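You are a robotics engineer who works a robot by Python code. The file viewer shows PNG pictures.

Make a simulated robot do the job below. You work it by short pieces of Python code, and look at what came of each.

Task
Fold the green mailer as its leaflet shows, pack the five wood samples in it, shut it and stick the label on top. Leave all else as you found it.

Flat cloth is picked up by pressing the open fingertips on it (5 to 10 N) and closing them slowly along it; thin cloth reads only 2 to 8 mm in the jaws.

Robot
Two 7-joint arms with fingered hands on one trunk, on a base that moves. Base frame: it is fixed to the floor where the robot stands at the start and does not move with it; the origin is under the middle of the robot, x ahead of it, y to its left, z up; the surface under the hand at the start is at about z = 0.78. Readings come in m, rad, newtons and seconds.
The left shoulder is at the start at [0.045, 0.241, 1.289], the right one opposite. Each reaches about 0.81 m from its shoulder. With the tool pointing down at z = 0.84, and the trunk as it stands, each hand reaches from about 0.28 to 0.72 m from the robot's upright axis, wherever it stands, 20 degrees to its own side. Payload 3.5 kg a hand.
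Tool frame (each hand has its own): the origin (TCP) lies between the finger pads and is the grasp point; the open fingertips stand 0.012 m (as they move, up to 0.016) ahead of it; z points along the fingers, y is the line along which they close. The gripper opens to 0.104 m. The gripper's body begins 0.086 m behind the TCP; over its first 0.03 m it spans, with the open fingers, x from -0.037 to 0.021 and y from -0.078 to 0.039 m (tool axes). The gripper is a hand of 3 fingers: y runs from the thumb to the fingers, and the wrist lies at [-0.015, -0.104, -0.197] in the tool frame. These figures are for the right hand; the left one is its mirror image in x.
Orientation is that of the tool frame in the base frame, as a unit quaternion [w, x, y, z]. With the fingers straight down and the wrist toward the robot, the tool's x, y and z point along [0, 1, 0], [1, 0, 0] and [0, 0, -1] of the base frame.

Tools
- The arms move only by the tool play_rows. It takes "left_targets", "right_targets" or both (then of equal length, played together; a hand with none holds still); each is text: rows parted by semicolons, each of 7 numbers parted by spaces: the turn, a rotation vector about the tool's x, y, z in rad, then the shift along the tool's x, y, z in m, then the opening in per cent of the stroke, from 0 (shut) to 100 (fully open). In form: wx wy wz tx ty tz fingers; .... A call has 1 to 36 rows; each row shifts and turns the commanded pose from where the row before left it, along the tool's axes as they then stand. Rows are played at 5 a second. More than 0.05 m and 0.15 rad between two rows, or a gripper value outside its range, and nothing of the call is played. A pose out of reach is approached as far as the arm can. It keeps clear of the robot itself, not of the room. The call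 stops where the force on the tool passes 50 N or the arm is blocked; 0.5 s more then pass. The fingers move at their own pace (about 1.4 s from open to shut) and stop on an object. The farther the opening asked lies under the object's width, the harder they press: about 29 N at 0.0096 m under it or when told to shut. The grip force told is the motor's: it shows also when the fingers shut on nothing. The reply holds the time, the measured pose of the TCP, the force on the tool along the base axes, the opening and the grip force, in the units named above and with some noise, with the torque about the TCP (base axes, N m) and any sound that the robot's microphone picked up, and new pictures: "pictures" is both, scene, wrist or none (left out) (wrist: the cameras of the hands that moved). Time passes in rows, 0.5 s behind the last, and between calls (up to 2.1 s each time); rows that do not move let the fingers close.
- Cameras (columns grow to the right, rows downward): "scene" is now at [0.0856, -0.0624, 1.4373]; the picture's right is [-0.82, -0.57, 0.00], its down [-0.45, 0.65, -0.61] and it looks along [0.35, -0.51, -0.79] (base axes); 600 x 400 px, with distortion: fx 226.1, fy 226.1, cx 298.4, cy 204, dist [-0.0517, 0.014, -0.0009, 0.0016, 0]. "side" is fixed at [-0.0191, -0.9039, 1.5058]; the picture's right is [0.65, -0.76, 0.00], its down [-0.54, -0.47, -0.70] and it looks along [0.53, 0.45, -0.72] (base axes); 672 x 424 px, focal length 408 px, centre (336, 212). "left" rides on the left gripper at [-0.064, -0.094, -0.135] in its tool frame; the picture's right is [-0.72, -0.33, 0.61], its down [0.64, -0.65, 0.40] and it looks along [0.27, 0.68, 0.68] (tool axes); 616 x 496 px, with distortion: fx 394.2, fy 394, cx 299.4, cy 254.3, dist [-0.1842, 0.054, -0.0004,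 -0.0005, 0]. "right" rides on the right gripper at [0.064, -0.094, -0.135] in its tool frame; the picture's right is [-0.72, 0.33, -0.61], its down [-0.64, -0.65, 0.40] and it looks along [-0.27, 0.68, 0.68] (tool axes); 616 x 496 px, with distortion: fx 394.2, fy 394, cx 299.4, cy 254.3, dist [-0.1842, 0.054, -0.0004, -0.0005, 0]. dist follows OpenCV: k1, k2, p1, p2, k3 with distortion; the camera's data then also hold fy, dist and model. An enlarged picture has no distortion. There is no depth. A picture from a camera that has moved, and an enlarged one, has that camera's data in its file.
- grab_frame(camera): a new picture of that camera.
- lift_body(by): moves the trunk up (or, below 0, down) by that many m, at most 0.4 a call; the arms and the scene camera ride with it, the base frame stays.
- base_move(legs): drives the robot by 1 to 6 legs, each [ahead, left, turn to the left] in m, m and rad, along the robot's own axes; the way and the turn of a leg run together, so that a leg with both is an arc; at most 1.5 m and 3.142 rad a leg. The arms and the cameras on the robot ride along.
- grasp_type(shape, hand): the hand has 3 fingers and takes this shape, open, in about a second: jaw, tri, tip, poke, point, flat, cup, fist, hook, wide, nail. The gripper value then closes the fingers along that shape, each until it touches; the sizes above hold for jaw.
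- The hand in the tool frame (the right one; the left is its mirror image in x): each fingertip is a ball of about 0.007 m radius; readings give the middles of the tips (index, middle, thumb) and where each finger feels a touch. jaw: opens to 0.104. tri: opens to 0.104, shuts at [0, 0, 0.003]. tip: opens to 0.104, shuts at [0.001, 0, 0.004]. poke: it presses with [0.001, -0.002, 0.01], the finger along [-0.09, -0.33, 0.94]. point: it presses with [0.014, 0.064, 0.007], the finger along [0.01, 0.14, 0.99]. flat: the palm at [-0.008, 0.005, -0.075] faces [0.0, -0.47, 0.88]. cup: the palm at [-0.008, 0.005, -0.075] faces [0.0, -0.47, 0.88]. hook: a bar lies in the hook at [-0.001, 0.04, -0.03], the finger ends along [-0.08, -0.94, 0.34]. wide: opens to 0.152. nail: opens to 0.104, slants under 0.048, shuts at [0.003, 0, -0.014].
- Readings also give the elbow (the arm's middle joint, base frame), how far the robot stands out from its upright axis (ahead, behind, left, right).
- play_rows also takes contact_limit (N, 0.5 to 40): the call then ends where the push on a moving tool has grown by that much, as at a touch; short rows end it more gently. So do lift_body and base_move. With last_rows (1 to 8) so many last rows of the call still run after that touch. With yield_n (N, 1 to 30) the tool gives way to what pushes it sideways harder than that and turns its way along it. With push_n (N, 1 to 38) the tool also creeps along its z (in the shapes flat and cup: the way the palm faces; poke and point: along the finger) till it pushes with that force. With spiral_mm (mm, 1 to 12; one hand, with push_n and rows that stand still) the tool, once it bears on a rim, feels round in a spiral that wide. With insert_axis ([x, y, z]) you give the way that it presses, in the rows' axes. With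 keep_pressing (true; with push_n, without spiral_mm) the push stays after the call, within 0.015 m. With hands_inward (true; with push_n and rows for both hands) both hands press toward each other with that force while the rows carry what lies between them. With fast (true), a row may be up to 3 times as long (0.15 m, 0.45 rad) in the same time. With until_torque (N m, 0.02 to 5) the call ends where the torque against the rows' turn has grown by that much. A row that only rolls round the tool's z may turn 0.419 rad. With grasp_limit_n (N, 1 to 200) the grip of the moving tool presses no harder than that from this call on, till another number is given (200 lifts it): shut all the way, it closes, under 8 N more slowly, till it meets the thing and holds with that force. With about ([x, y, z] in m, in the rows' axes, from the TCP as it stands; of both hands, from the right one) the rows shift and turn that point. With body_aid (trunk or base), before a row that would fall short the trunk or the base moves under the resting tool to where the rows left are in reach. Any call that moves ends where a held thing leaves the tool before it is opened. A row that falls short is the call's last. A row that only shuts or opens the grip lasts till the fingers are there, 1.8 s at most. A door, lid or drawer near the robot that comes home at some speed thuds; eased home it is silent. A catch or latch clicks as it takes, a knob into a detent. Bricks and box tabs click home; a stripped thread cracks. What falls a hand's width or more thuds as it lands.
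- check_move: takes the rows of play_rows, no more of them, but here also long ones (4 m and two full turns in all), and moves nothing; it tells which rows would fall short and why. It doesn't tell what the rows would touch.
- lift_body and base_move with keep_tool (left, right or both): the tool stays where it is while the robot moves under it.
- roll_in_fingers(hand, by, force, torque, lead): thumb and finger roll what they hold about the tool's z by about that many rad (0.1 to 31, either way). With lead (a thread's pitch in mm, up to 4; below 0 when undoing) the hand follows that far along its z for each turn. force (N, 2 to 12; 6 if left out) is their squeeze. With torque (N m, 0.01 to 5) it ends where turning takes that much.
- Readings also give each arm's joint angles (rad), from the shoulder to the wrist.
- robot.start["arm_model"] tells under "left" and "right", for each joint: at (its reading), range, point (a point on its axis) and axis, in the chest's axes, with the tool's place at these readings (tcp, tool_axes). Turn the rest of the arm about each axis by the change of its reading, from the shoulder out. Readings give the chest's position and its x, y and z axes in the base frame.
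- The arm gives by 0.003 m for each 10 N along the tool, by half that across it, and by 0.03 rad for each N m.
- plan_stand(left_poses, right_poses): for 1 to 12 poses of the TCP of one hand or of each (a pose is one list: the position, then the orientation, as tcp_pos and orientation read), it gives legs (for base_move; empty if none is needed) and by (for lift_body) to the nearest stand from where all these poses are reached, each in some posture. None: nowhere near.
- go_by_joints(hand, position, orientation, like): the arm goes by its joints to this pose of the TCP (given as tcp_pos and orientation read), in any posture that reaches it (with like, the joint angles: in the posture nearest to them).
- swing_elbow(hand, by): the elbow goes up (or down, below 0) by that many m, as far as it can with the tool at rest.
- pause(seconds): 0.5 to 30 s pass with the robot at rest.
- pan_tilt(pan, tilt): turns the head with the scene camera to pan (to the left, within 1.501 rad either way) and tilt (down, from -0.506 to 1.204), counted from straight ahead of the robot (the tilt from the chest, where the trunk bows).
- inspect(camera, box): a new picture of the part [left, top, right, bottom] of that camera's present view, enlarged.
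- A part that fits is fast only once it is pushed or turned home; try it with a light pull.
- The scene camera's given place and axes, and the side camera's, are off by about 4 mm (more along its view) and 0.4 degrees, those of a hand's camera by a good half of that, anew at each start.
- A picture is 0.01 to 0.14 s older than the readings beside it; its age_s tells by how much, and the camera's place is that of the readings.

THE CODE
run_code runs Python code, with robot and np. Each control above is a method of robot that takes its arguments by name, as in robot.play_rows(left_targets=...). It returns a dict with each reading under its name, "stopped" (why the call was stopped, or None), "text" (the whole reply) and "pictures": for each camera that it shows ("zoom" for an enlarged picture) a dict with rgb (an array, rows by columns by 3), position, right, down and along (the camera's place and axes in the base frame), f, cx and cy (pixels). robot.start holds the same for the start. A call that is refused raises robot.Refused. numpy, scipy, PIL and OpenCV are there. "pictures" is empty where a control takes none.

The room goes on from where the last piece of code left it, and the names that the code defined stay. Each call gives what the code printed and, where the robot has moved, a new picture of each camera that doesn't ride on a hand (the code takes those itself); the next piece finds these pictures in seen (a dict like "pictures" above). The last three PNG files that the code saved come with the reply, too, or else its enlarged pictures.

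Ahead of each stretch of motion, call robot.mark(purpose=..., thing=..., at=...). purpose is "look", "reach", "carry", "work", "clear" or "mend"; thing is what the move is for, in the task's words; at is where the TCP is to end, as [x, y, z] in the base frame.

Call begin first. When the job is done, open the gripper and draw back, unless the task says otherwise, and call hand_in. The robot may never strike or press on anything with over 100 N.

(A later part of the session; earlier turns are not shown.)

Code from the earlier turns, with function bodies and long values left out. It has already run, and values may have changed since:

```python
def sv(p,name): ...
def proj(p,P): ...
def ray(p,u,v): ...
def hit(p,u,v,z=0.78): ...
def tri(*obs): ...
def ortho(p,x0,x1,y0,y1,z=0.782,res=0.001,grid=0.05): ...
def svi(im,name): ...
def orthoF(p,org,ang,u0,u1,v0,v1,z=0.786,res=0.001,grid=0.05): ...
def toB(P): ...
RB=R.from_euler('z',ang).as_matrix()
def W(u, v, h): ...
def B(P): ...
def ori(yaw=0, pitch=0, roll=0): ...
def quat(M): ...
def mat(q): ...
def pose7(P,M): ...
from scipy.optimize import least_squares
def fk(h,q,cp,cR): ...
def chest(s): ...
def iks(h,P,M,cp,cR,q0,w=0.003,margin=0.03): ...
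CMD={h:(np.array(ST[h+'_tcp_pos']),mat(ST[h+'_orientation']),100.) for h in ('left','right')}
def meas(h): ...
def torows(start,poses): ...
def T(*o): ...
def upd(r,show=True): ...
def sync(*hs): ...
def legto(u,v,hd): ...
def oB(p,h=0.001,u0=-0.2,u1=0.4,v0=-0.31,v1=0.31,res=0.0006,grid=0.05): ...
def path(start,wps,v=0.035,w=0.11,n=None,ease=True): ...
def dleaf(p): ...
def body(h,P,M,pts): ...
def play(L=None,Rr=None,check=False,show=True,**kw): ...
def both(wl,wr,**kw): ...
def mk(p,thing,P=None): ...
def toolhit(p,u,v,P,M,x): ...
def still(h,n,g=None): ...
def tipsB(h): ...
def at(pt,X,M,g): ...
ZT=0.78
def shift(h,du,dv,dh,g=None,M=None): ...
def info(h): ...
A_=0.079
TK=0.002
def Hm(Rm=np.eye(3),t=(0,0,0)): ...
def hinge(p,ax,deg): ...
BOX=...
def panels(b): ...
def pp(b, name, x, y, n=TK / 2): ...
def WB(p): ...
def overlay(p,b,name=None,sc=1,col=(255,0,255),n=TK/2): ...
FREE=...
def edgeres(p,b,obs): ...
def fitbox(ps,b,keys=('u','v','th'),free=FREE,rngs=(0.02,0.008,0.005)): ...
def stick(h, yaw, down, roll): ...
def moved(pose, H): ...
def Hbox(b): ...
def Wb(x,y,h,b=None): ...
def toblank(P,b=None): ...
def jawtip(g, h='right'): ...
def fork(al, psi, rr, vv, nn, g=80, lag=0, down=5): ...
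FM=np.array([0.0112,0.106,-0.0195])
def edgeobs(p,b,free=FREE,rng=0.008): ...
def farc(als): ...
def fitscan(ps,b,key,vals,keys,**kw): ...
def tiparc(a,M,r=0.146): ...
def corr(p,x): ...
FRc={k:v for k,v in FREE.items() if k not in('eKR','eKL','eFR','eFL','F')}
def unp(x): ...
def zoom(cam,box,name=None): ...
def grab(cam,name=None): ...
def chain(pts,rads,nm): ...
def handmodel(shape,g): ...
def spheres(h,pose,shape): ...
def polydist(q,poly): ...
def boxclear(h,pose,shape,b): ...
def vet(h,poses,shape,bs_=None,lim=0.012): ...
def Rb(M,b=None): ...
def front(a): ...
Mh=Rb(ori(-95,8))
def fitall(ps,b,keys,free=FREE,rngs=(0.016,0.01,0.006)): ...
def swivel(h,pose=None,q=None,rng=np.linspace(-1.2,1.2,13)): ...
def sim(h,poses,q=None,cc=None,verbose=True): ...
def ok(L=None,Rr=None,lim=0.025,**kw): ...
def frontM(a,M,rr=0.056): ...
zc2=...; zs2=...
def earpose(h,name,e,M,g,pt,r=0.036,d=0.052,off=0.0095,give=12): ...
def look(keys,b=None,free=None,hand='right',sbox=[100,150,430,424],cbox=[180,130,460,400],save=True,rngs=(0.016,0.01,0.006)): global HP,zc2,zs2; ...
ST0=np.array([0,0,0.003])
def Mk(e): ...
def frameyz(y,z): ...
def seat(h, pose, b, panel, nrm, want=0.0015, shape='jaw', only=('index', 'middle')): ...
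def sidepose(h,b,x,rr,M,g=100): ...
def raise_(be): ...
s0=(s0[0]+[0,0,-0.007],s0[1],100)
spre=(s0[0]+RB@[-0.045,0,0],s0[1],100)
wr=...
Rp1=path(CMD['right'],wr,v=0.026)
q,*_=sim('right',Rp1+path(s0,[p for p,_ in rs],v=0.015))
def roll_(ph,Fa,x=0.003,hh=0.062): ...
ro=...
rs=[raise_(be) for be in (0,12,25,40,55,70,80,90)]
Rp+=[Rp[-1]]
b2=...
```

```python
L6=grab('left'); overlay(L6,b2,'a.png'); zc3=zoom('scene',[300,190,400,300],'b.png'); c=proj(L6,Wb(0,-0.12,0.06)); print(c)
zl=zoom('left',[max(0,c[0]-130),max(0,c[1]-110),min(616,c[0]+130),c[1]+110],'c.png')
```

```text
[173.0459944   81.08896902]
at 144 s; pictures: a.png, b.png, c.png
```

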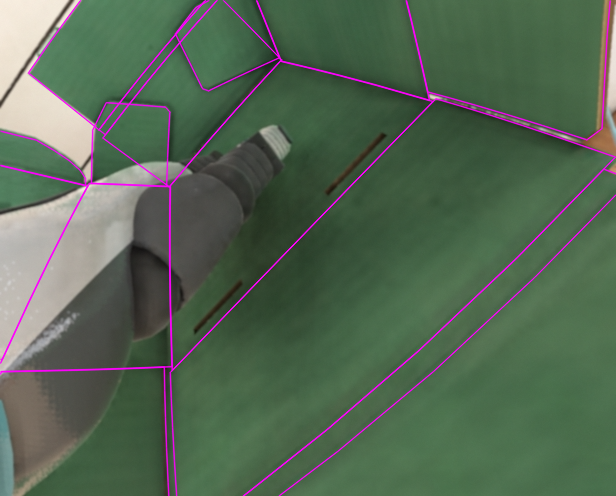

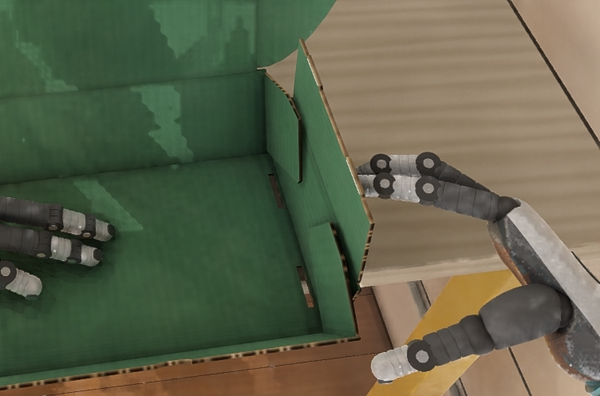

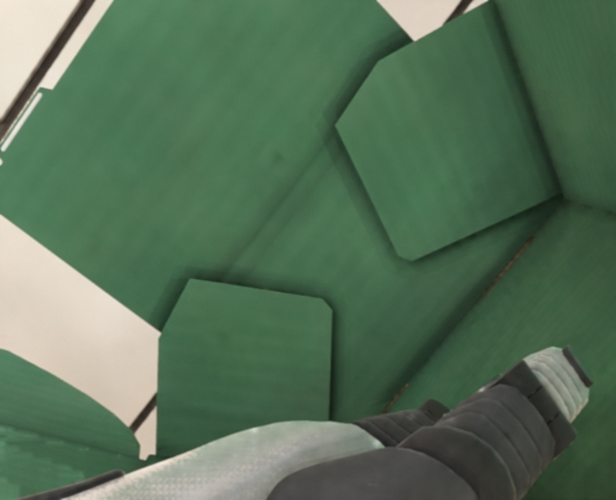

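```python
ro=[roll_(ph,Fa,x) for ph,Fa,x in[(10,62,-0.016),(25,76,-0.003),(40,87,0.005),(55,88,0.007)]]
Rp=path(CMD['right'],[p for p,_ in ro],v=0.008,w=0.08); Rp+=[Rp[-1]]*2
for (p,b) in ro: vet('right',[p],'jaw',dict(b,F=max(b['F'],67)),0.005)
if ok(Rr=Rp):
    mk('work','green mailer right side wall',Rp[-1][0]); r=play(Rr=Rp); info('right'); b2=look(None,ro[-1][1],save=False)
    L6=grab('left'); zl=zoom('left',[30,0,330,220]); overlay(zl,b2,'a.png'); overlay(HP,b2,'b.png'); zc3=zoom('scene',[280,190,400,310],'c.png')
```

```text
vet right {'F': (-0.0031, 'thumb', 0), 'eFR': (-0.0031, 'thumb', 0), 'iR': (0.0017, 'indextip', 0)}
 vet right {'F': (-0.0019, 'thumb', 0), 'eFR': (-0.0017, 'thumb', 0), 'iR': (0.0027, 'indextip', 0)}
 vet right {'F': (0.0009, 'thumbtip', 0), 'iR': (0.0022, 'middletip', 0)}
 vet right {'F': (0.0008, 'thumbtip', 0), 'iR': (0.001, 'middletip', 0)}
right sim err 0.000 leaf (0.412, 'tcp', 13) wall (0.12, 'fore', 0) table (0.095, 'wrist', 5) jlim (0.41, 4, 13) elbow [-0.72 -0.3   0.16] q [-0.36  0.41  0.01  2.1   1.65 -0.49 -0.51]
16 rows: every row is in reach 
t 147.9 stopped: None
left B [-0.2355  0.1208 -0.0317] F [ 2.4 -0.9 16.3] w 0.0001 gf 0.1 elb [-0.41  0.42  0.23]
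right B [-0.2963 -0.0978  0.0942] F [-2.  -3.6  1.7] w 0.0953 gf 1.4 elb [-0.72 -0.32  0.17]
>> ['left_mean force: [1.88, -1.0, 16.24]', 'left_touch: [-, [0.0102, 0.1053, -0.0149], -]', 'right_mean force: [-4.1, -3.62, 1.39]', 'right_touch: [[0.0053, 0.0483, 0.0104], [-0.0156, 0.0579, 0.0115], [-0.0026, -0.0509, 0.0008]]', "right joints allow a turn about the tool's z of: [0.0, -3.142]"]
tips [[-0.2518, -0.0928, 0.1206], [-0.2426, -0.1038, 0.1106], [-0.3472, -0.0944, 0.0656]] tool [[0.0058, 0.0515, 0.0046], [-0.0113, 0.0552, 0.004], [0.0001, -0.0584, 0.0012]] T [ 0.02 -0.08 -0.1 ]
at 148 s; pictures: scene, side, a.png, b.png, c.png
```

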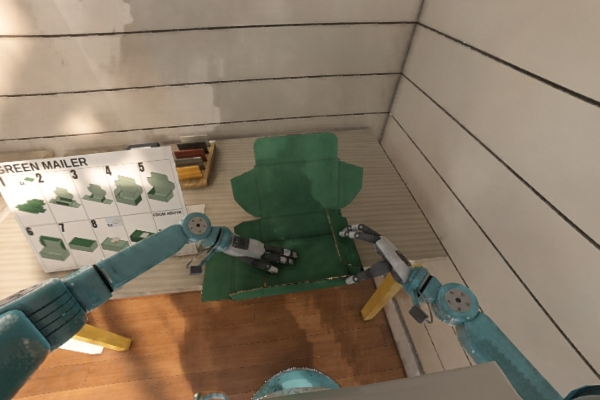

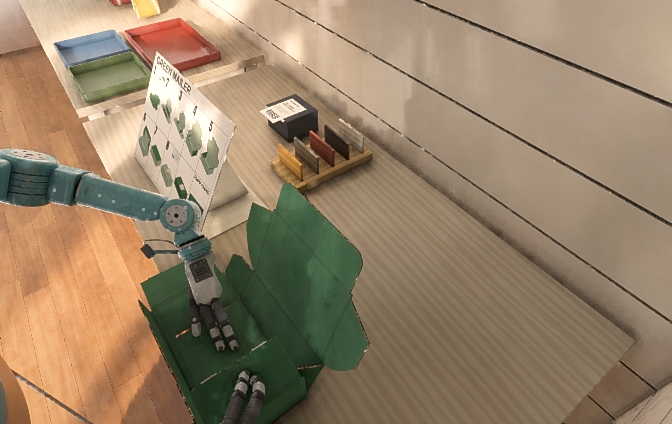

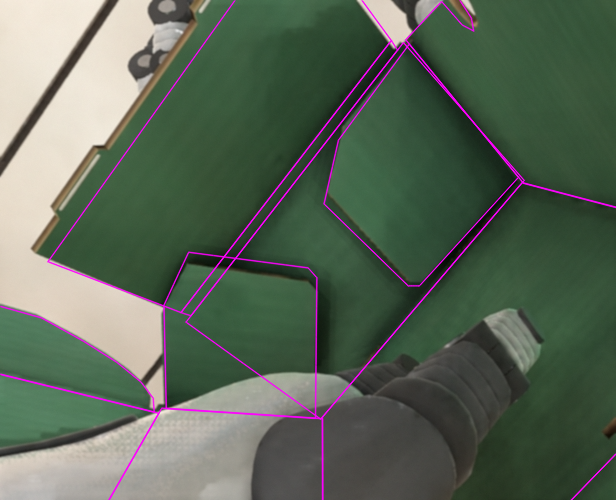

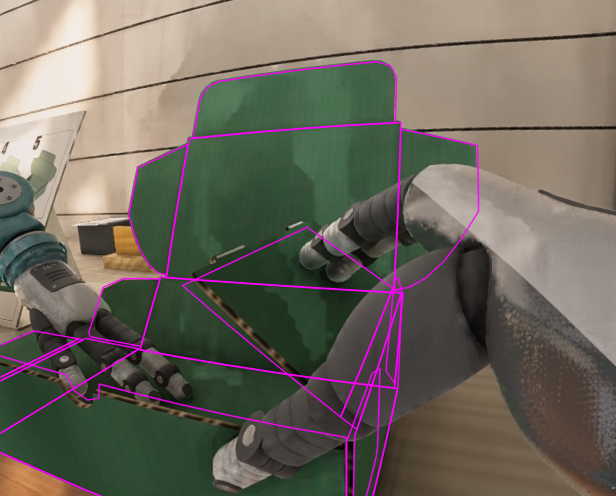

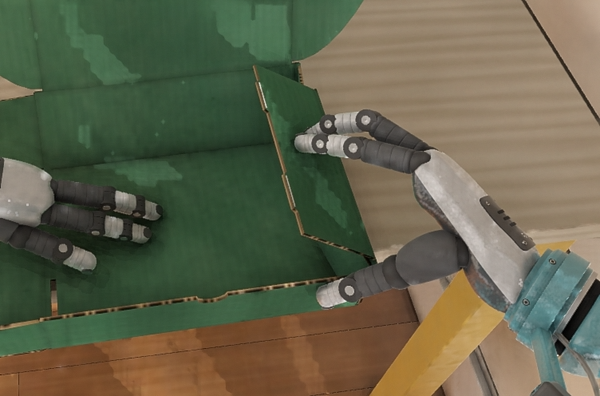

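```python
ro=[roll_(ph,Fa,x) for ph,Fa,x in[(68,88,0.007),(82,87,0.006)]]
Rp=path(CMD['right'],[p for p,_ in ro],v=0.006,w=0.07); Rp+=[Rp[-1]]*2
if ok(Rr=Rp):
    mk('work','green mailer right side wall',Rp[-1][0]); r=play(Rr=Rp,contact_limit=8); info('right'); b2=look(None,dict(ro[-1][1],pR=75,eKR=115),save=False)
    zl=zoom('left',[30,0,330,220]); overlay(zl,b2,'a.png'); overlay(HP,b2,'b.png'); zc3=zoom('scene',[280,190,400,310],'c.png')
```

```text
right sim err 0.000 leaf (0.399, 'tcp', 6) wall (0.089, 'upper', 1) table (0.126, 'wrist', 0) jlim (0.23, 4, 6) elbow [-0.71 -0.29  0.15] q [-0.31  0.37 -0.04  2.28  0.78 -0.7   0.22]
9 rows: every row is in reach 
t 150.3 stopped: None
left B [-0.2354  0.1225 -0.0333] F [ 2.5  0.2 16.1] w 0.0001 gf 0.1 elb [-0.41  0.42  0.23]
right B [-0.2957 -0.0854  0.0881] F [-0.8 -4.1  6.8] w 0.0886 gf 4.4 elb [-0.71 -0.29  0.15]
>> ['left_mean force: [2.15, -0.7, 15.78]', 'left_touch: [-, [0.0115, 0.1052, -0.0154], -]', 'right_mean force: [-3.19, -3.71, 6.89]', 'right_touch: [-, [-0.0157, 0.0561, 0.0104], [-0.0016, -0.0418, 0.0062]]', "right joints allow a turn about the tool's z of: [0.524, -0.349]"]
tips [[-0.2534, -0.0769, 0.1032], [-0.2416, -0.0913, 0.0978], [-0.3397, -0.0839, 0.0689]] tool [[0.0063, 0.045, 0.0052], [-0.0106, 0.0541, 0.003], [-0.0006, -0.0479, 0.0038]] T [-0.06 -0.41 -0.18]
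at 150 s; pictures: scene, side, a.png, b.png, c.png
```

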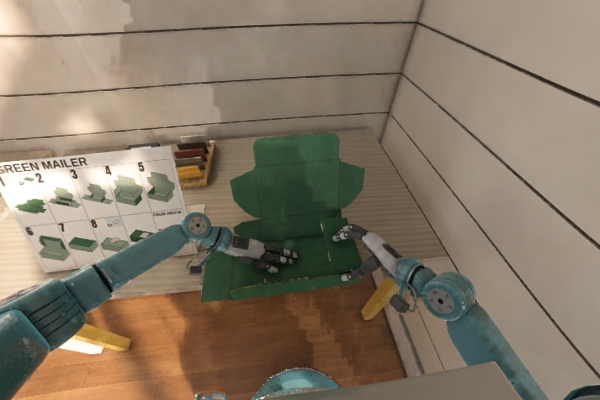

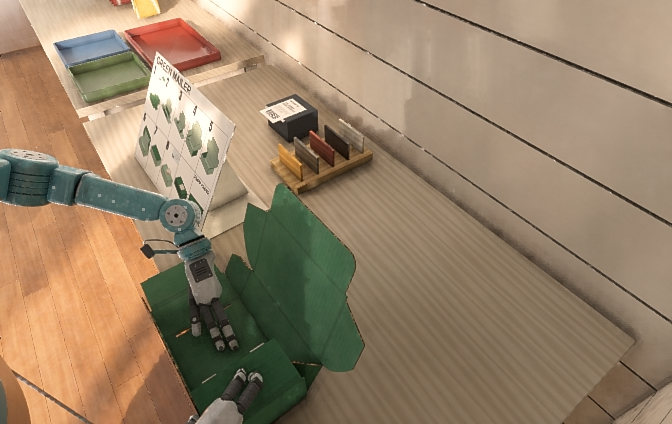

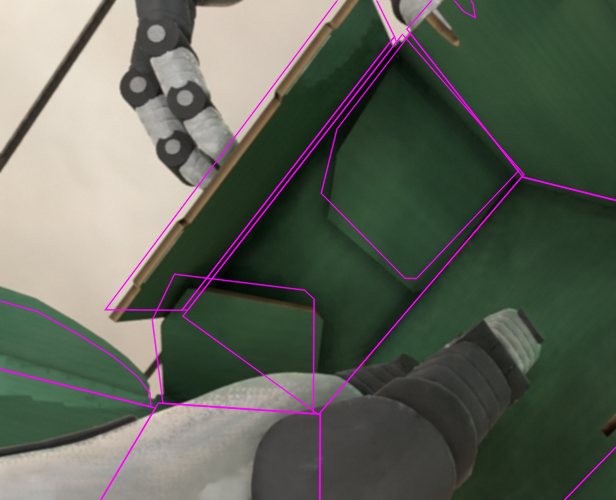

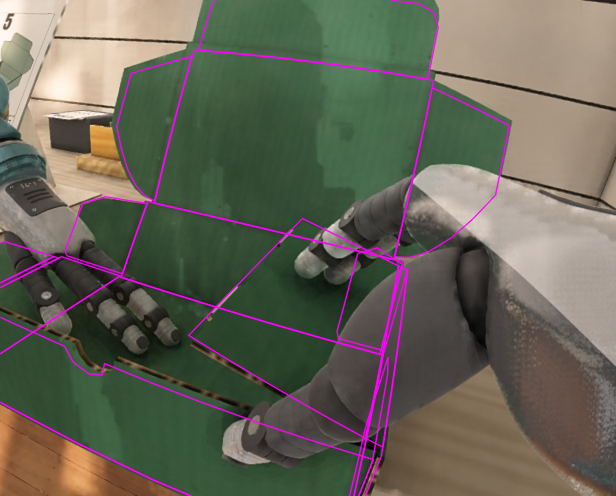

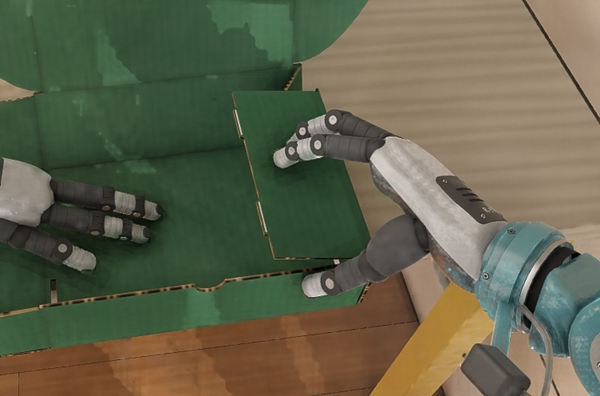

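```python
FRl={k:FREE[k] for k in('flap','wR','wL','iL','eKL','eFL')}
b2=fitall([zs2,zc2,HP],dict(BOX,K=58,F=91,sR=90,pR=76,eFR=90,eKR=115),('u','v','th','K','lid','F'),free=FRl); BOX.update(b2)
rel=roll_(77,80,0.006)[0]
def hook(K,flex,ins=0.03,M=None,v=0.045):
    b=dict(BOX,K=K,lid=12.5+flex); e=pp(b,'flap',0.378,v); M=Rb(ori(-15,25)) if M is None else M
    # the flap's top edge lies on the fingers' pad side, ins behind their tips
    return (WB(e)-M@np.array([0,0.052,0.0035-ins]),M,100),b
h0,_=hook(BOX['K']-1,0,0.03); h0=(h0[0]+RB@[0.012,0,0],h0[1],100)
up1=at(FM,Wb(0.02,0.04,0.10),Rb(ori(-85,8)),100); up2=(W(-0.24,0.10,0.25),Rb(ori(-45,15)),100)
Lp=path(CMD['left'],[at(FM,Wb(0.024,0.033,0.03),Mh,100),up1,up2],v=0.03); vet('left',Lp[2:],'flat'); Rp=path(CMD['right'],[rel],n=4); vet('right',[rel],'jaw',dict(BOX,F=84,pR=72))
ok(Lp,Rp)
Lp2=path(up2,[(h0[0]+RB@[-0.04,0,0.05],h0[1],100),(h0[0]+RB@[-0.005,0,0.03],h0[1],100),h0],v=0.03); vet('left',Lp2,'jaw')
hk=[hook(K,fl,ins) for K,fl,ins in[(60,1,0.03),(70,3,0.035),(80,5,0.033),(87,6,0.028)]]
vet('left',[p for p,_ in hk],'jaw',[b for _,b in hk]); sim('left',Lp+Lp2+path(h0,[p for p,_ in hk])); vet('right',[rel],'jaw',hk[-1][1],0.02)
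```

```text
{'u': -0.2552, 'v': -0.0081, 'th': 0.8772, 'K': 58.7909, 'lid': 10.7329, 'F': 90.5479} n 233 rms mm 0.86
 vet left {}
 vet right {'F': (0.0039, 'thumb', 0), 'iR': (-0.0045, 'middletip', 0)}
left sim err 0.000 leaf (0.037, 'fore', 0) wall (0.547, 'fore', 1) table (0.062, 'cam', 0) jlim (0.22, 4, 13) elbow [-0.39  0.48  0.33] q [ 1.27  0.7  -1.11  2.29  0.84 -1.21  0.73]
right sim err 0.000 leaf (0.4, 'tcp', 0) wall (0.127, 'upper', 3) table (0.149, 'wrist', 2) jlim (0.23, 4, 0) elbow [-0.72 -0.3   0.16] q [-0.34  0.41 -0.04  2.27  0.87 -0.6   0.18]
14 rows: every row is in reach 
 vet left {'flap': (0.0019, 'index', 10)}
 vet left {'flap': (-0.0063, 'index', 1)}
left sim err 0.000 leaf (0.037, 'fore', 0) wall (0.479, 'tcp', 23) table (0.062, 'cam', 0) jlim (0.09, 6, 32) elbow [-0.35  0.35  0.28] q [ 1.21  0.25 -1.34  2.38  0.12 -1.91  1.29]
 vet right {'F': (0.0117, 'thumbtip', 0), 'iR': (-0.0015, 'middletip', 0)}
at 150 s; pictures: scene, side
```

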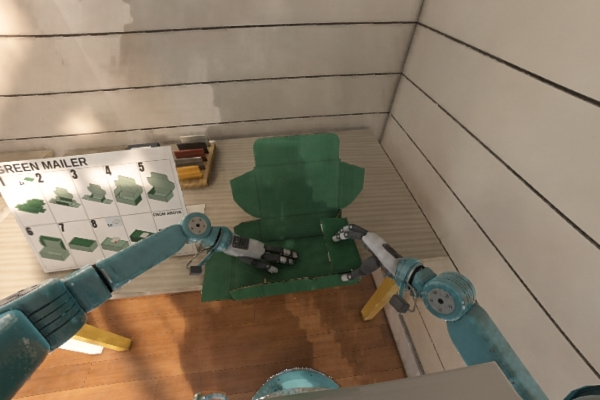

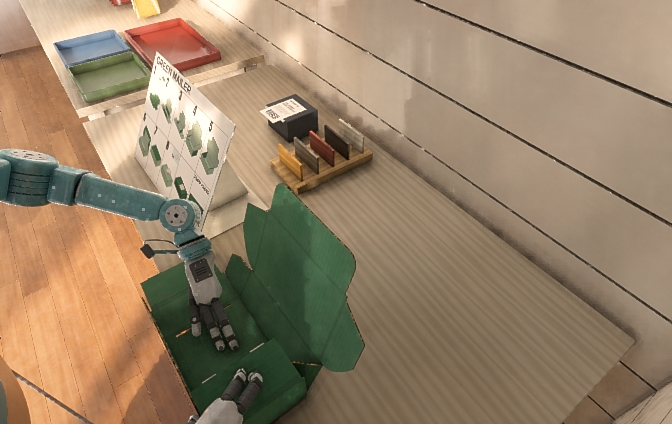

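```python
Lp_=still('left',3)+Lp
mk('reach','green mailer lid',up2[0]); r=play(Lp_,Rp); info('right')
r=upd(robot.grasp_type(shape='jaw',hand='left'),False)
b2=look(('u','v','th','K','lid','F'),dict(BOX,F=86,pR=72),free=FRl)
```

```text
t 154.1 stopped: None
left B [-0.2421  0.0895  0.239 ] F [-0.1 -0.4  0.4] w 0.0001 gf 0.0 elb [-0.38  0.46  0.32]
right B [-0.2963 -0.086   0.0863] F [-0.3  0.3  5.7] w 0.0921 gf 0.1 elb [-0.71 -0.3   0.16]
>> ['right_touch: [-, [-0.0152, 0.0573, 0.0107], [-0.0014, -0.0473, 0.0027]]', "left joints allow a turn about the tool's z of: [3.665, -0.873]", "right joints allow a turn about the tool's z of: [0.524, -0.175]"]
tips [[-0.2457, -0.079, 0.1062], [-0.2417, -0.0921, 0.097], [-0.3481, -0.0848, 0.0651]] tool [[0.0055, 0.0543, 0.0044], [-0.011, 0.0548, 0.0032], [0.0001, -0.056, 0.0016]] T [-0.03 -0.31 -0.05]
{'u': -0.2538, 'v': 0.0097, 'th': 0.928, 'K': 59.0096, 'lid': 10.7457, 'F': 84.6121} n 229 rms mm 0.96
at 157 s; pictures: scene, side, a.png, b.png, c.png
```

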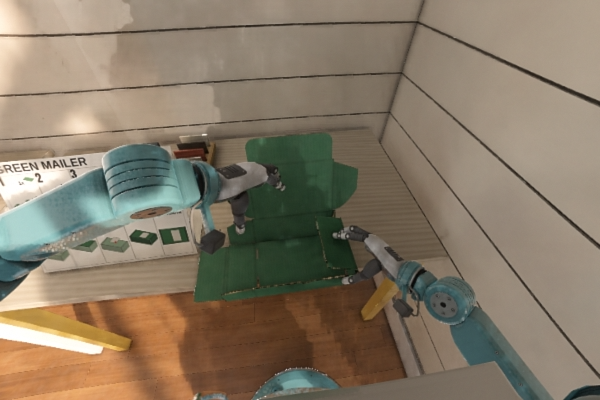

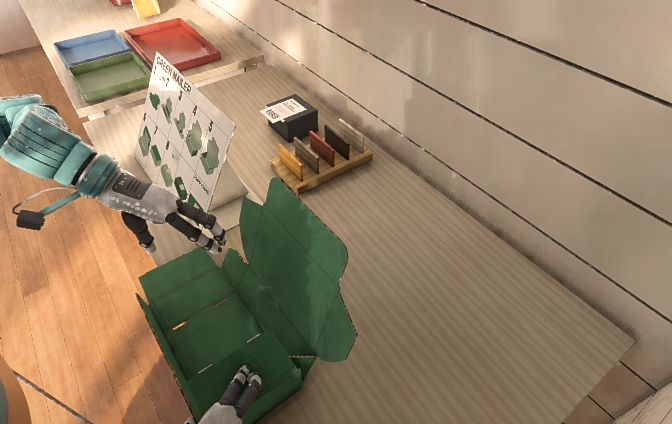

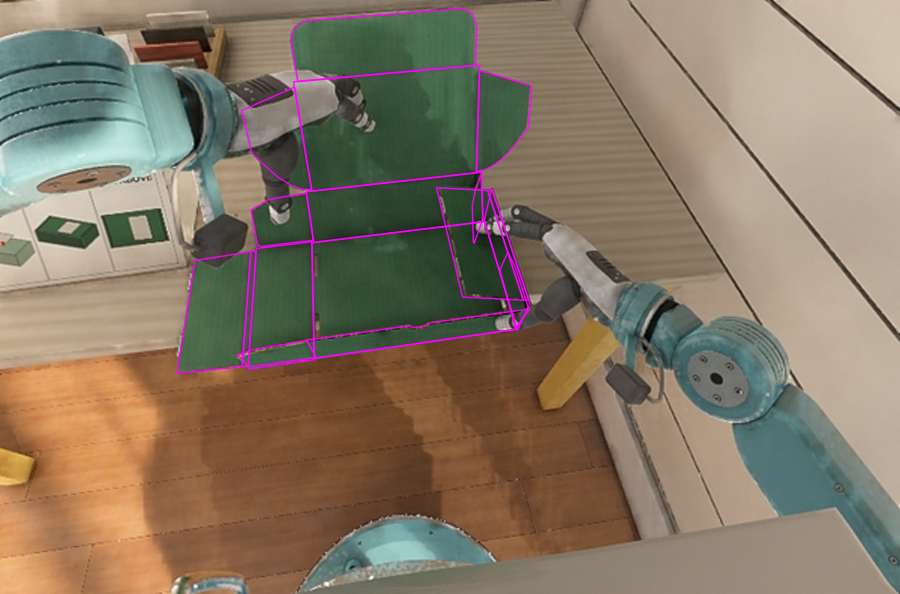

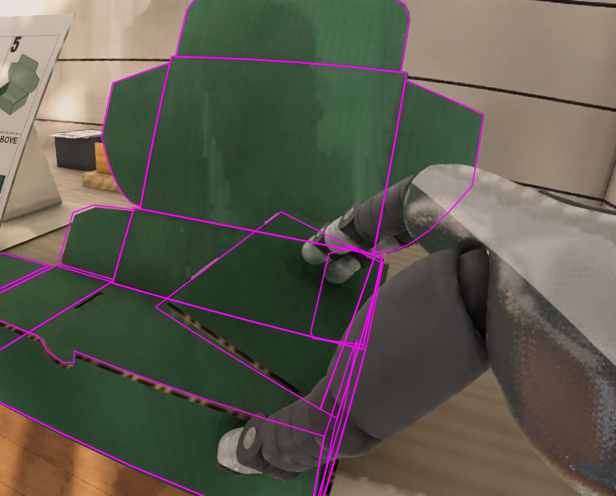

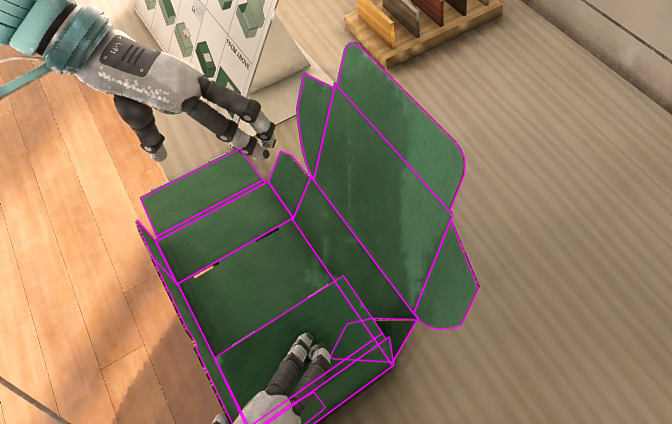

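```python
BOX.update(b2)
zc3=zoom('scene',[290,190,390,300]); zs3=zoom('side',[190,330,330,424]); zr3=zoom('right',[120,170,440,496])
sv(zc3,'a.png'); sv(zs3,'b.png'); sv(zr3,'c.png')
```

```text
at 160 s; pictures: a.png, b.png, c.png
```

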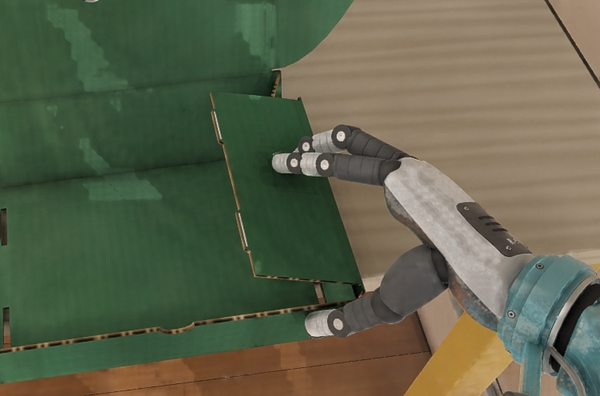

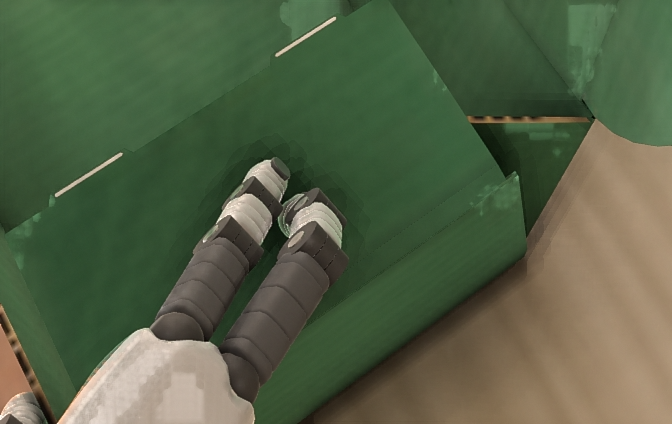

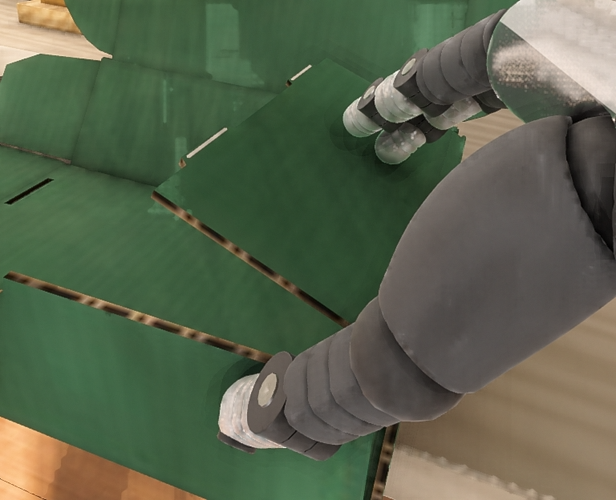

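```python
def Tb(*o):
    X,e=tri(*o); return toblank(X).round(4),np.round(e,1)
print('tip back',Tb((zc3,212,93),(zr3,326,59)))
print('tip front',Tb((zc3,254,276),(zr3,156,191),(zs3,6,233)))
print('outer top back',Tb((zc3,301,98),(zs3,517,172),(zr3,458,128)))
print('outer bottom back',toblank(hit(zs3,526,253,ZT+0.001)))
def fitpts(b,keys,obs):
    def f(x):
        bb=dict(b,**dict(zip(keys,x))); return np.concatenate([proj(p,WB(pp(bb,*pt)))-uv for p,pt,uv in obs])
    s=least_squares(f,[b[k] for k in keys]); print({k:round(float(x),4) for k,x in zip(keys,s.x)},np.abs(s.fun).max().round(1)); return dict(b,**dict(zip(keys,s.x)))
b3=fitpts(BOX,('sR','pR','iR'),[(zc3,('iR',0.0735,-0.2795,0),(212,93)),(zr3,('iR',0.0735,-0.2795,0),(326,59)),(zc3,('iR',-0.0735,-0.2795,0),(254,276)),(zr3,('iR',-0.0735,-0.2795,0),(156,191)),(zs3,('sR',0.0805,-0.199,0),(517,172)),(zc3,('sR',0.0805,-0.199,0),(301,98))])
overlay(zs3,b3,'a.png'); overlay(zc3,b3,'b.png')
```

```text
tip back (array([ 0.0735, -0.052 ,  0.1047]), array([1.1, 1.5]))
tip front (array([-0.0724, -0.0505,  0.1044]), array([1.8, 7.5, 3.2]))
outer top back (array([ 0.0799, -0.1245,  0.0787]), array([2.2, 3.9, 3.7]))
outer bottom back [ 0.08033084 -0.1236133   0.001     ]
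{'sR': 89.2172, 'pR': 128.3138, 'iR': -63.0924} 4.9
at 160 s; pictures: a.png, b.png
```

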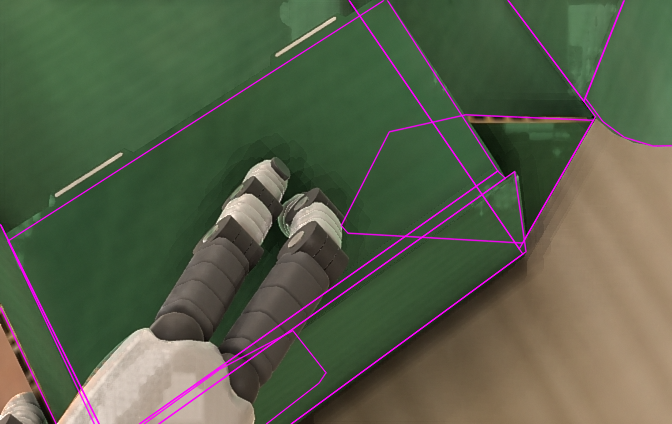

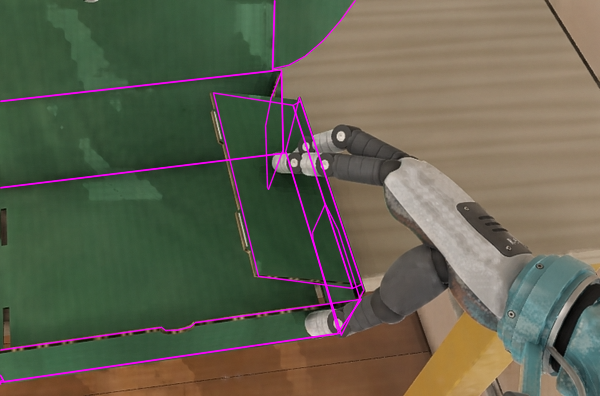

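```python
BOX.update(sR=89.5,pR=70,iR=0,eKR=112,eFR=90)
def hook(K,flex,ins=0.03,v=-0.005):
    b=dict(BOX,K=K,lid=10.8+flex); e=pp(b,'flap',0.378,v); M=Rb(ori(-18,np.interp(K,[60,88],[25,38])))
    return (WB(e)-M@np.array([0,0.051,0.0035-ins]),M,100),b
h0,_=hook(BOX['K']-1,0,0.03); h0=(h0[0]+RB@[0.012,0,0],h0[1],100)
sync('left'); CMD['left']=CMD['left'][:2]+(100,)
Lp2=path(CMD['left'],[(h0[0]+RB@[-0.05,0.01,0.05],h0[1],100),(h0[0]+RB@[-0.008,0,0.03],h0[1],100),h0],v=0.03); vet('left',Lp2,'jaw')
hk=[hook(K,fl,ins) for K,fl,ins in[(61,1,0.03),(70,3,0.035),(80,5,0.033),(86,6,0.03)]]
Lp3=path(h0,[p for p,_ in hk],v=0.016)
vet('left',[p for p,_ in hk],'jaw',[b for _,b in hk])
if ok(L=Lp2+Lp3):
    mk('reach','green mailer lid',h0[0]); r=play(L=Lp2,show=False)
    mk('work','green mailer back wall',Lp3[-1][0]); r=play(L=Lp3+[Lp3[-1]]*2); info('right')
    b2=look(None,dict(hk[-1][1],eKR=90),cbox=[180,100,460,400])
```

```text
vet left {'flap': (0.0055, 'index', 10)}
 vet left {'flap': (-0.0057, 'index', 1)}
left sim err 0.000 leaf (0.208, 'upper', 23) wall (0.47, 'cam', 19) table (0.194, 'upper', 25) jlim (0.23, 4, 25) elbow [-0.36  0.35  0.26] q [ 1.13  0.24 -1.44  2.28 -0.21 -1.71  1.26]
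26 rows: every row is in reach 
>> ['left_touch: [[-0.0096, 0.038, -0.0342], -, -]', 'right_touch: [-, [-0.0149, 0.0561, 0.0122], [-0.0009, -0.0458, 0.0037]]', "left joints allow a turn about the tool's z of: [2.094, -1.571]"]
t 169.1 stopped: None
left B [-0.2408  0.0113  0.2427] F [0.4 1.1 0.5] w 0.104 gf 0.0 elb [-0.36  0.34  0.26]
right B [-0.2983 -0.0841  0.0854] F [-0.2  0.3  3.3] w 0.0879 gf 0.1 elb [-0.71 -0.3   0.15]
>> ['left_mean force: [0.55, -0.3, 0.85]', 'left_touch: [[-0.0084, 0.0379, -0.0324], -, -]', 'right_mean force: [0.03, -0.12, 3.62]', 'right_touch: [-, [-0.0167, 0.0572, 0.0119], [-0.0002, -0.0451, 0.0032]]', "left joints allow a turn about the tool's z of: [1.745, -0.873]"]
tips [[-0.2477, -0.0769, 0.1051], [-0.2428, -0.0892, 0.0951], [-0.3467, -0.0825, 0.0666]] tool [[0.0055, 0.0543, 0.0044], [-0.0111, 0.0553, 0.0045], [0.0011, -0.052, 0.0013]] T [-0.04 -0.17  0.  ]
at 171 s; pictures: scene, side, a.png, b.png, c.png
```

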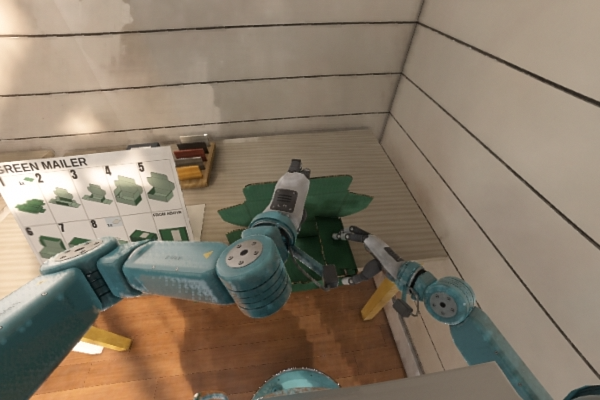

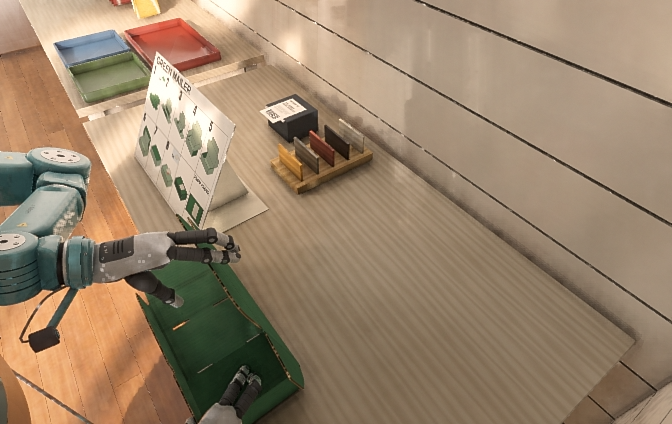

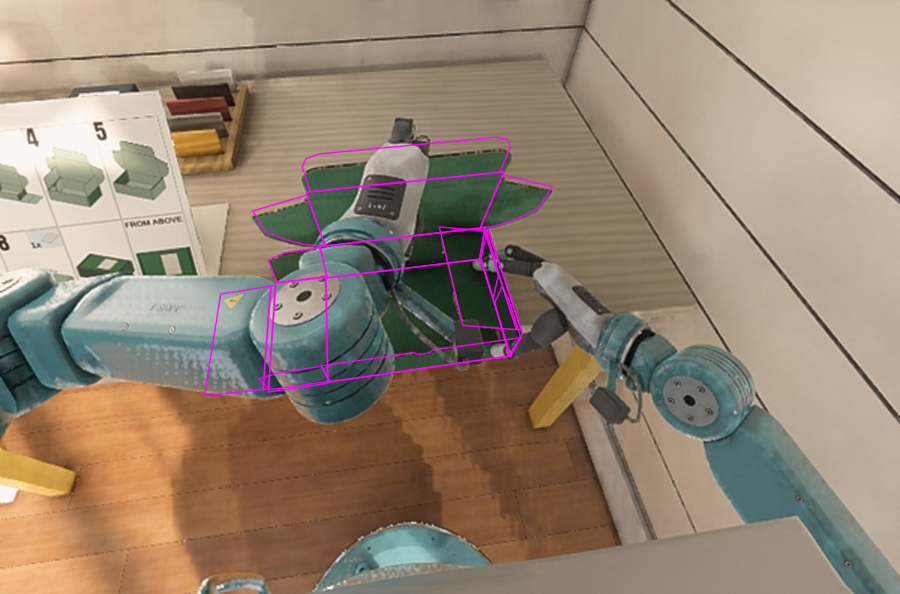

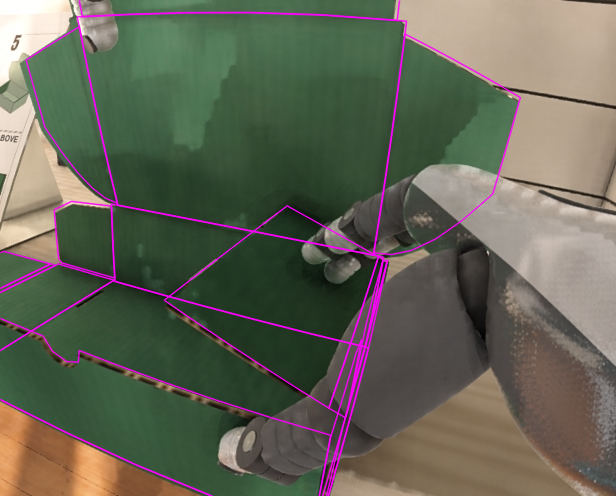

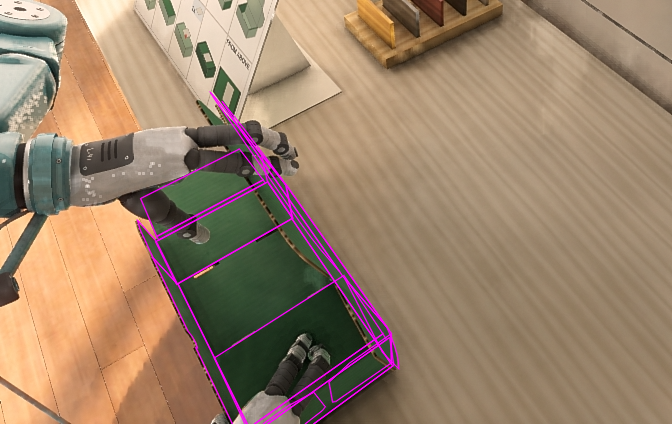

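```python
BOX.update(K=86.5,lid=17.5)
L6=grab('left'); overlay(L6,dict(BOX,eKR=90),'a.png'); zs3=zoom('side',[215,330,327,424],'b.png'); zr3=zoom('right',[130,190,400,400],'c.png')
```

```text
at 173 s; pictures: a.png, b.png, c.png
```

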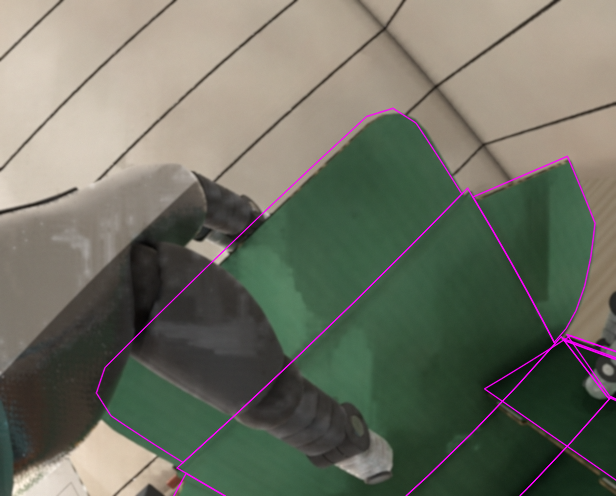

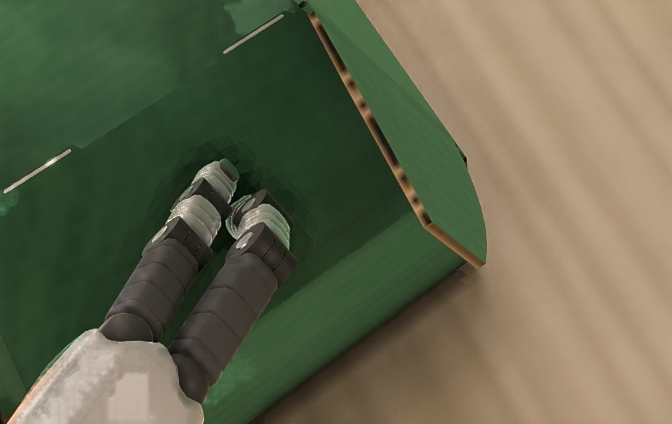

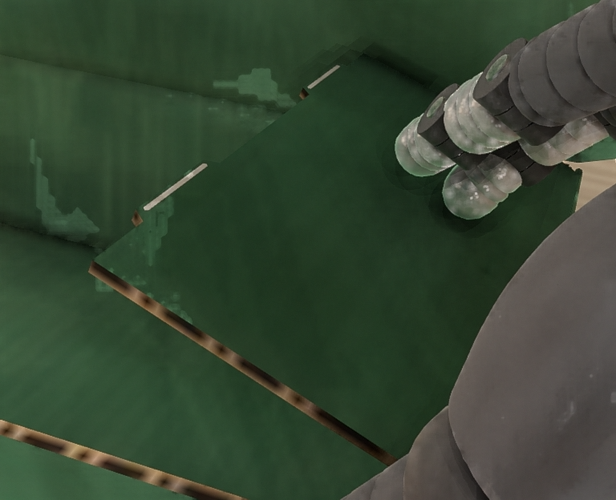

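```python
Rp=path(CMD['right'],[shift('right',0.002,0.005,-0.0125)],v=0.004); Rp+=[Rp[-1]]*2
mk('work','green mailer right side wall',Rp[-1][0]); r=play(Rr=Rp); info('right')
zs3=zoom('side',[190,330,330,424]); zr3=zoom('right',[120,170,440,496]); zc3=zoom('scene',[290,190,390,300])
bb=dict(BOX,pR=90,eKR=90); overlay(zs3,bb,'a.png'); overlay(zr3,bb,'b.png'); overlay(zc3,bb,'c.png')
```

```text
t 175.3 stopped: None
left B [-0.2409  0.0114  0.2428] F [0.2 0.  0.4] w 0.1013 gf 0.1 elb [-0.36  0.34  0.26]
right B [-0.2964 -0.0802  0.0741] F [-1.4 -1.2  4.1] w 0.0957 gf 0.0 elb [-0.71 -0.3   0.16]
>> ['left_mean force: [0.3, -0.02, -0.08]', 'right_mean force: [-2.22, 0.57, 5.0]', 'right_touch: [-, [-0.015, 0.0565, 0.0114], -]', "right joints allow a turn about the tool's z of: [0.524, -0.175]"]
tips [[-0.2459, -0.0732, 0.094], [-0.2409, -0.0855, 0.084], [-0.3482, -0.0785, 0.0525]] tool [[0.0055, 0.0543, 0.0044], [-0.0111, 0.0553, 0.0045], [0.0003, -0.0561, 0.0023]] T [-0.03 -0.25 -0.01]
at 175 s; pictures: scene, side, a.png, b.png, c.png
```

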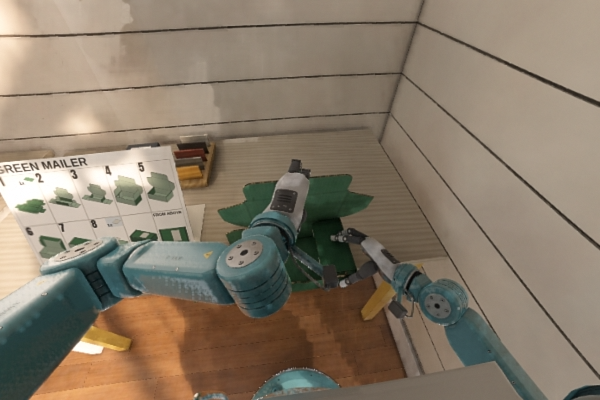

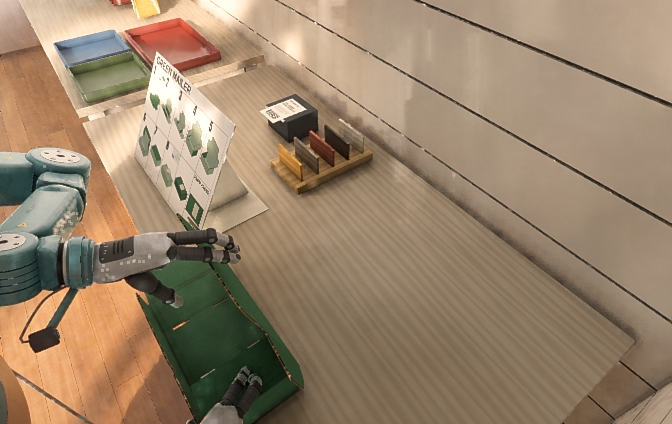

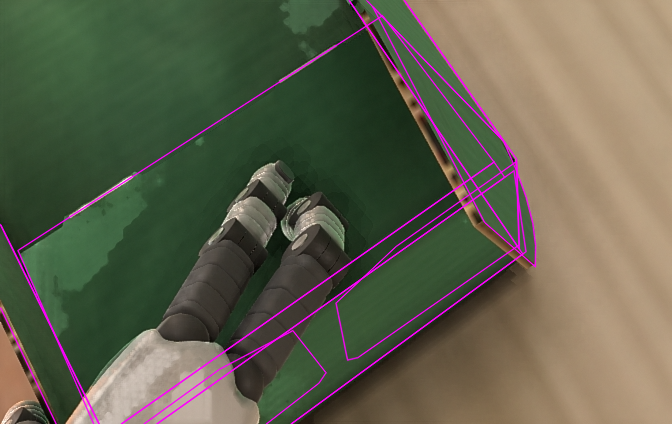

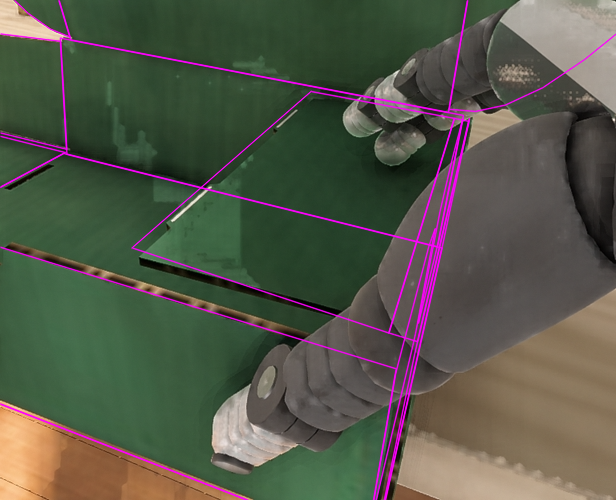

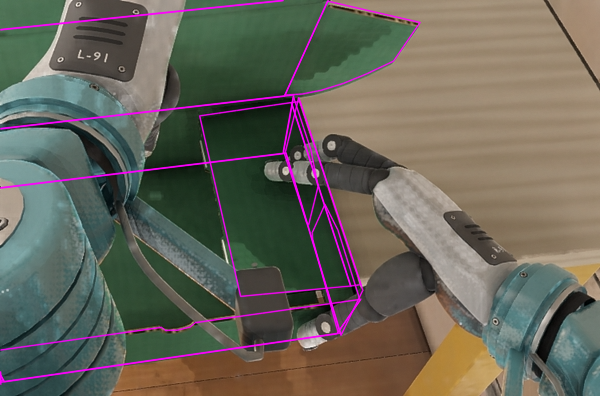

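```python
BOX.update(pR=92,eKR=90,K=85,lid=11,F=84)
Ml=Rb(ori(-65,5))
wl=[shift('left',0.022,0.003,0.022),shift('left',0.015,0.012,0.058),(Wb(-0.035,0.05,0.285),Rb(ori(-35,25)),70),(Wb(-0.02,0.075,0.13),Rb(ori(-60,8)),40),(Wb(-0.002,0.075,0.03),Ml,35)]
Lp=path(CMD['left'],wl,v=0.03); Lp+=path(Lp[-1],[(Wb(-0.002,0.075,0.009),Ml,35)],v=0.007); Lp+=[Lp[-1]]
vet('left',Lp[2:],'jaw')
def hands_clear(L,Rr,sl='jaw',sr='jaw'):
    n=max(len(L),len(Rr)); w=(9,)
    for i in range(n):
        a,ra,na=spheres('left',L[min(i,len(L)-1)],sl); c,rc,nc=spheres('right',Rr[min(i,len(Rr)-1)],sr)
        d=np.linalg.norm(a[:,None]-c[None],axis=-1)-ra[:,None]-rc[None]; j,k=np.unravel_index(d.argmin(),d.shape); w=min(w,(round(float(d.min()),3),na[j],nc[k],i))
    print(' hands',w)
hands_clear(Lp,[CMD['right']])
if ok(L=Lp):
    mk('reach','green mailer',Lp[-1][0]); r=play(L=Lp); info('left'); info('right')
    b2=look(('u','v','th','K','lid','F'),free=FRl,hand='left')
```

```text
vet left {'base': (-0.0059, 'thumbtip', 21), 'table': (-0.0039, 'thumbtip', 21)}
 hands (0.106, 'index', 'indextip', 16)
left sim err 0.011 leaf (0.157, 'fore', 23) wall (0.471, 'cam', 0) table (0.11, 'wrist', 23) jlim (0.03, 4, 6) elbow [-0.41  0.45  0.25] q [ 1.02  0.6  -1.47  1.82  0.84 -0.7   0.17]
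25 rows: every row is in reach 
t 177.3 stopped: None
left B [-0.2804  0.0528  0.2895] F [-1.   0.2  0.3] w 0.0735 gf 0.7 elb [-0.36  0.4   0.29]
right B [-0.296  -0.0801  0.0736] F [-1.6  0.1  3.4] w 0.0951 gf 0.1 elb [-0.71 -0.3   0.16]
>> ['left hand out of reach, approached as far as the arm can: row 8 (row 8: joint 4 at its end (1 is at the shoulder); short by 0.012 m and 0.087 rad)', 'right_touch: [-, [-0.0153, 0.0578, 0.0115], -]', "left joints allow a turn about the tool's z of: [4.538, -0.349]"]
tips [[-0.2494, 0.0271, 0.3042], [-0.2404, 0.042, 0.3054], [-0.3121, 0.0718, 0.2664]] tool [[-0.0061, 0.0421, 0.0049], [0.0113, 0.0427, 0.004], [-0.0001, -0.0434, 0.0038]] T [-0.03 -0.01  0.  ]
tips [[-0.2455, -0.073, 0.0935], [-0.2405, -0.0853, 0.0835], [-0.3478, -0.0785, 0.052]] tool [[0.0055, 0.0543, 0.0044], [-0.0111, 0.0553, 0.0045], [0.0003, -0.0561, 0.0023]] T [-0.   -0.22 -0.02]
{'u': -0.2527, 'v': 0.0111, 'th': 1.1497, 'K': 82.8551, 'lid': 16.0369, 'F': 84.6268} n 105 rms mm 0.48
at 177 s; pictures: scene, side, a.png, b.png, c.png
```

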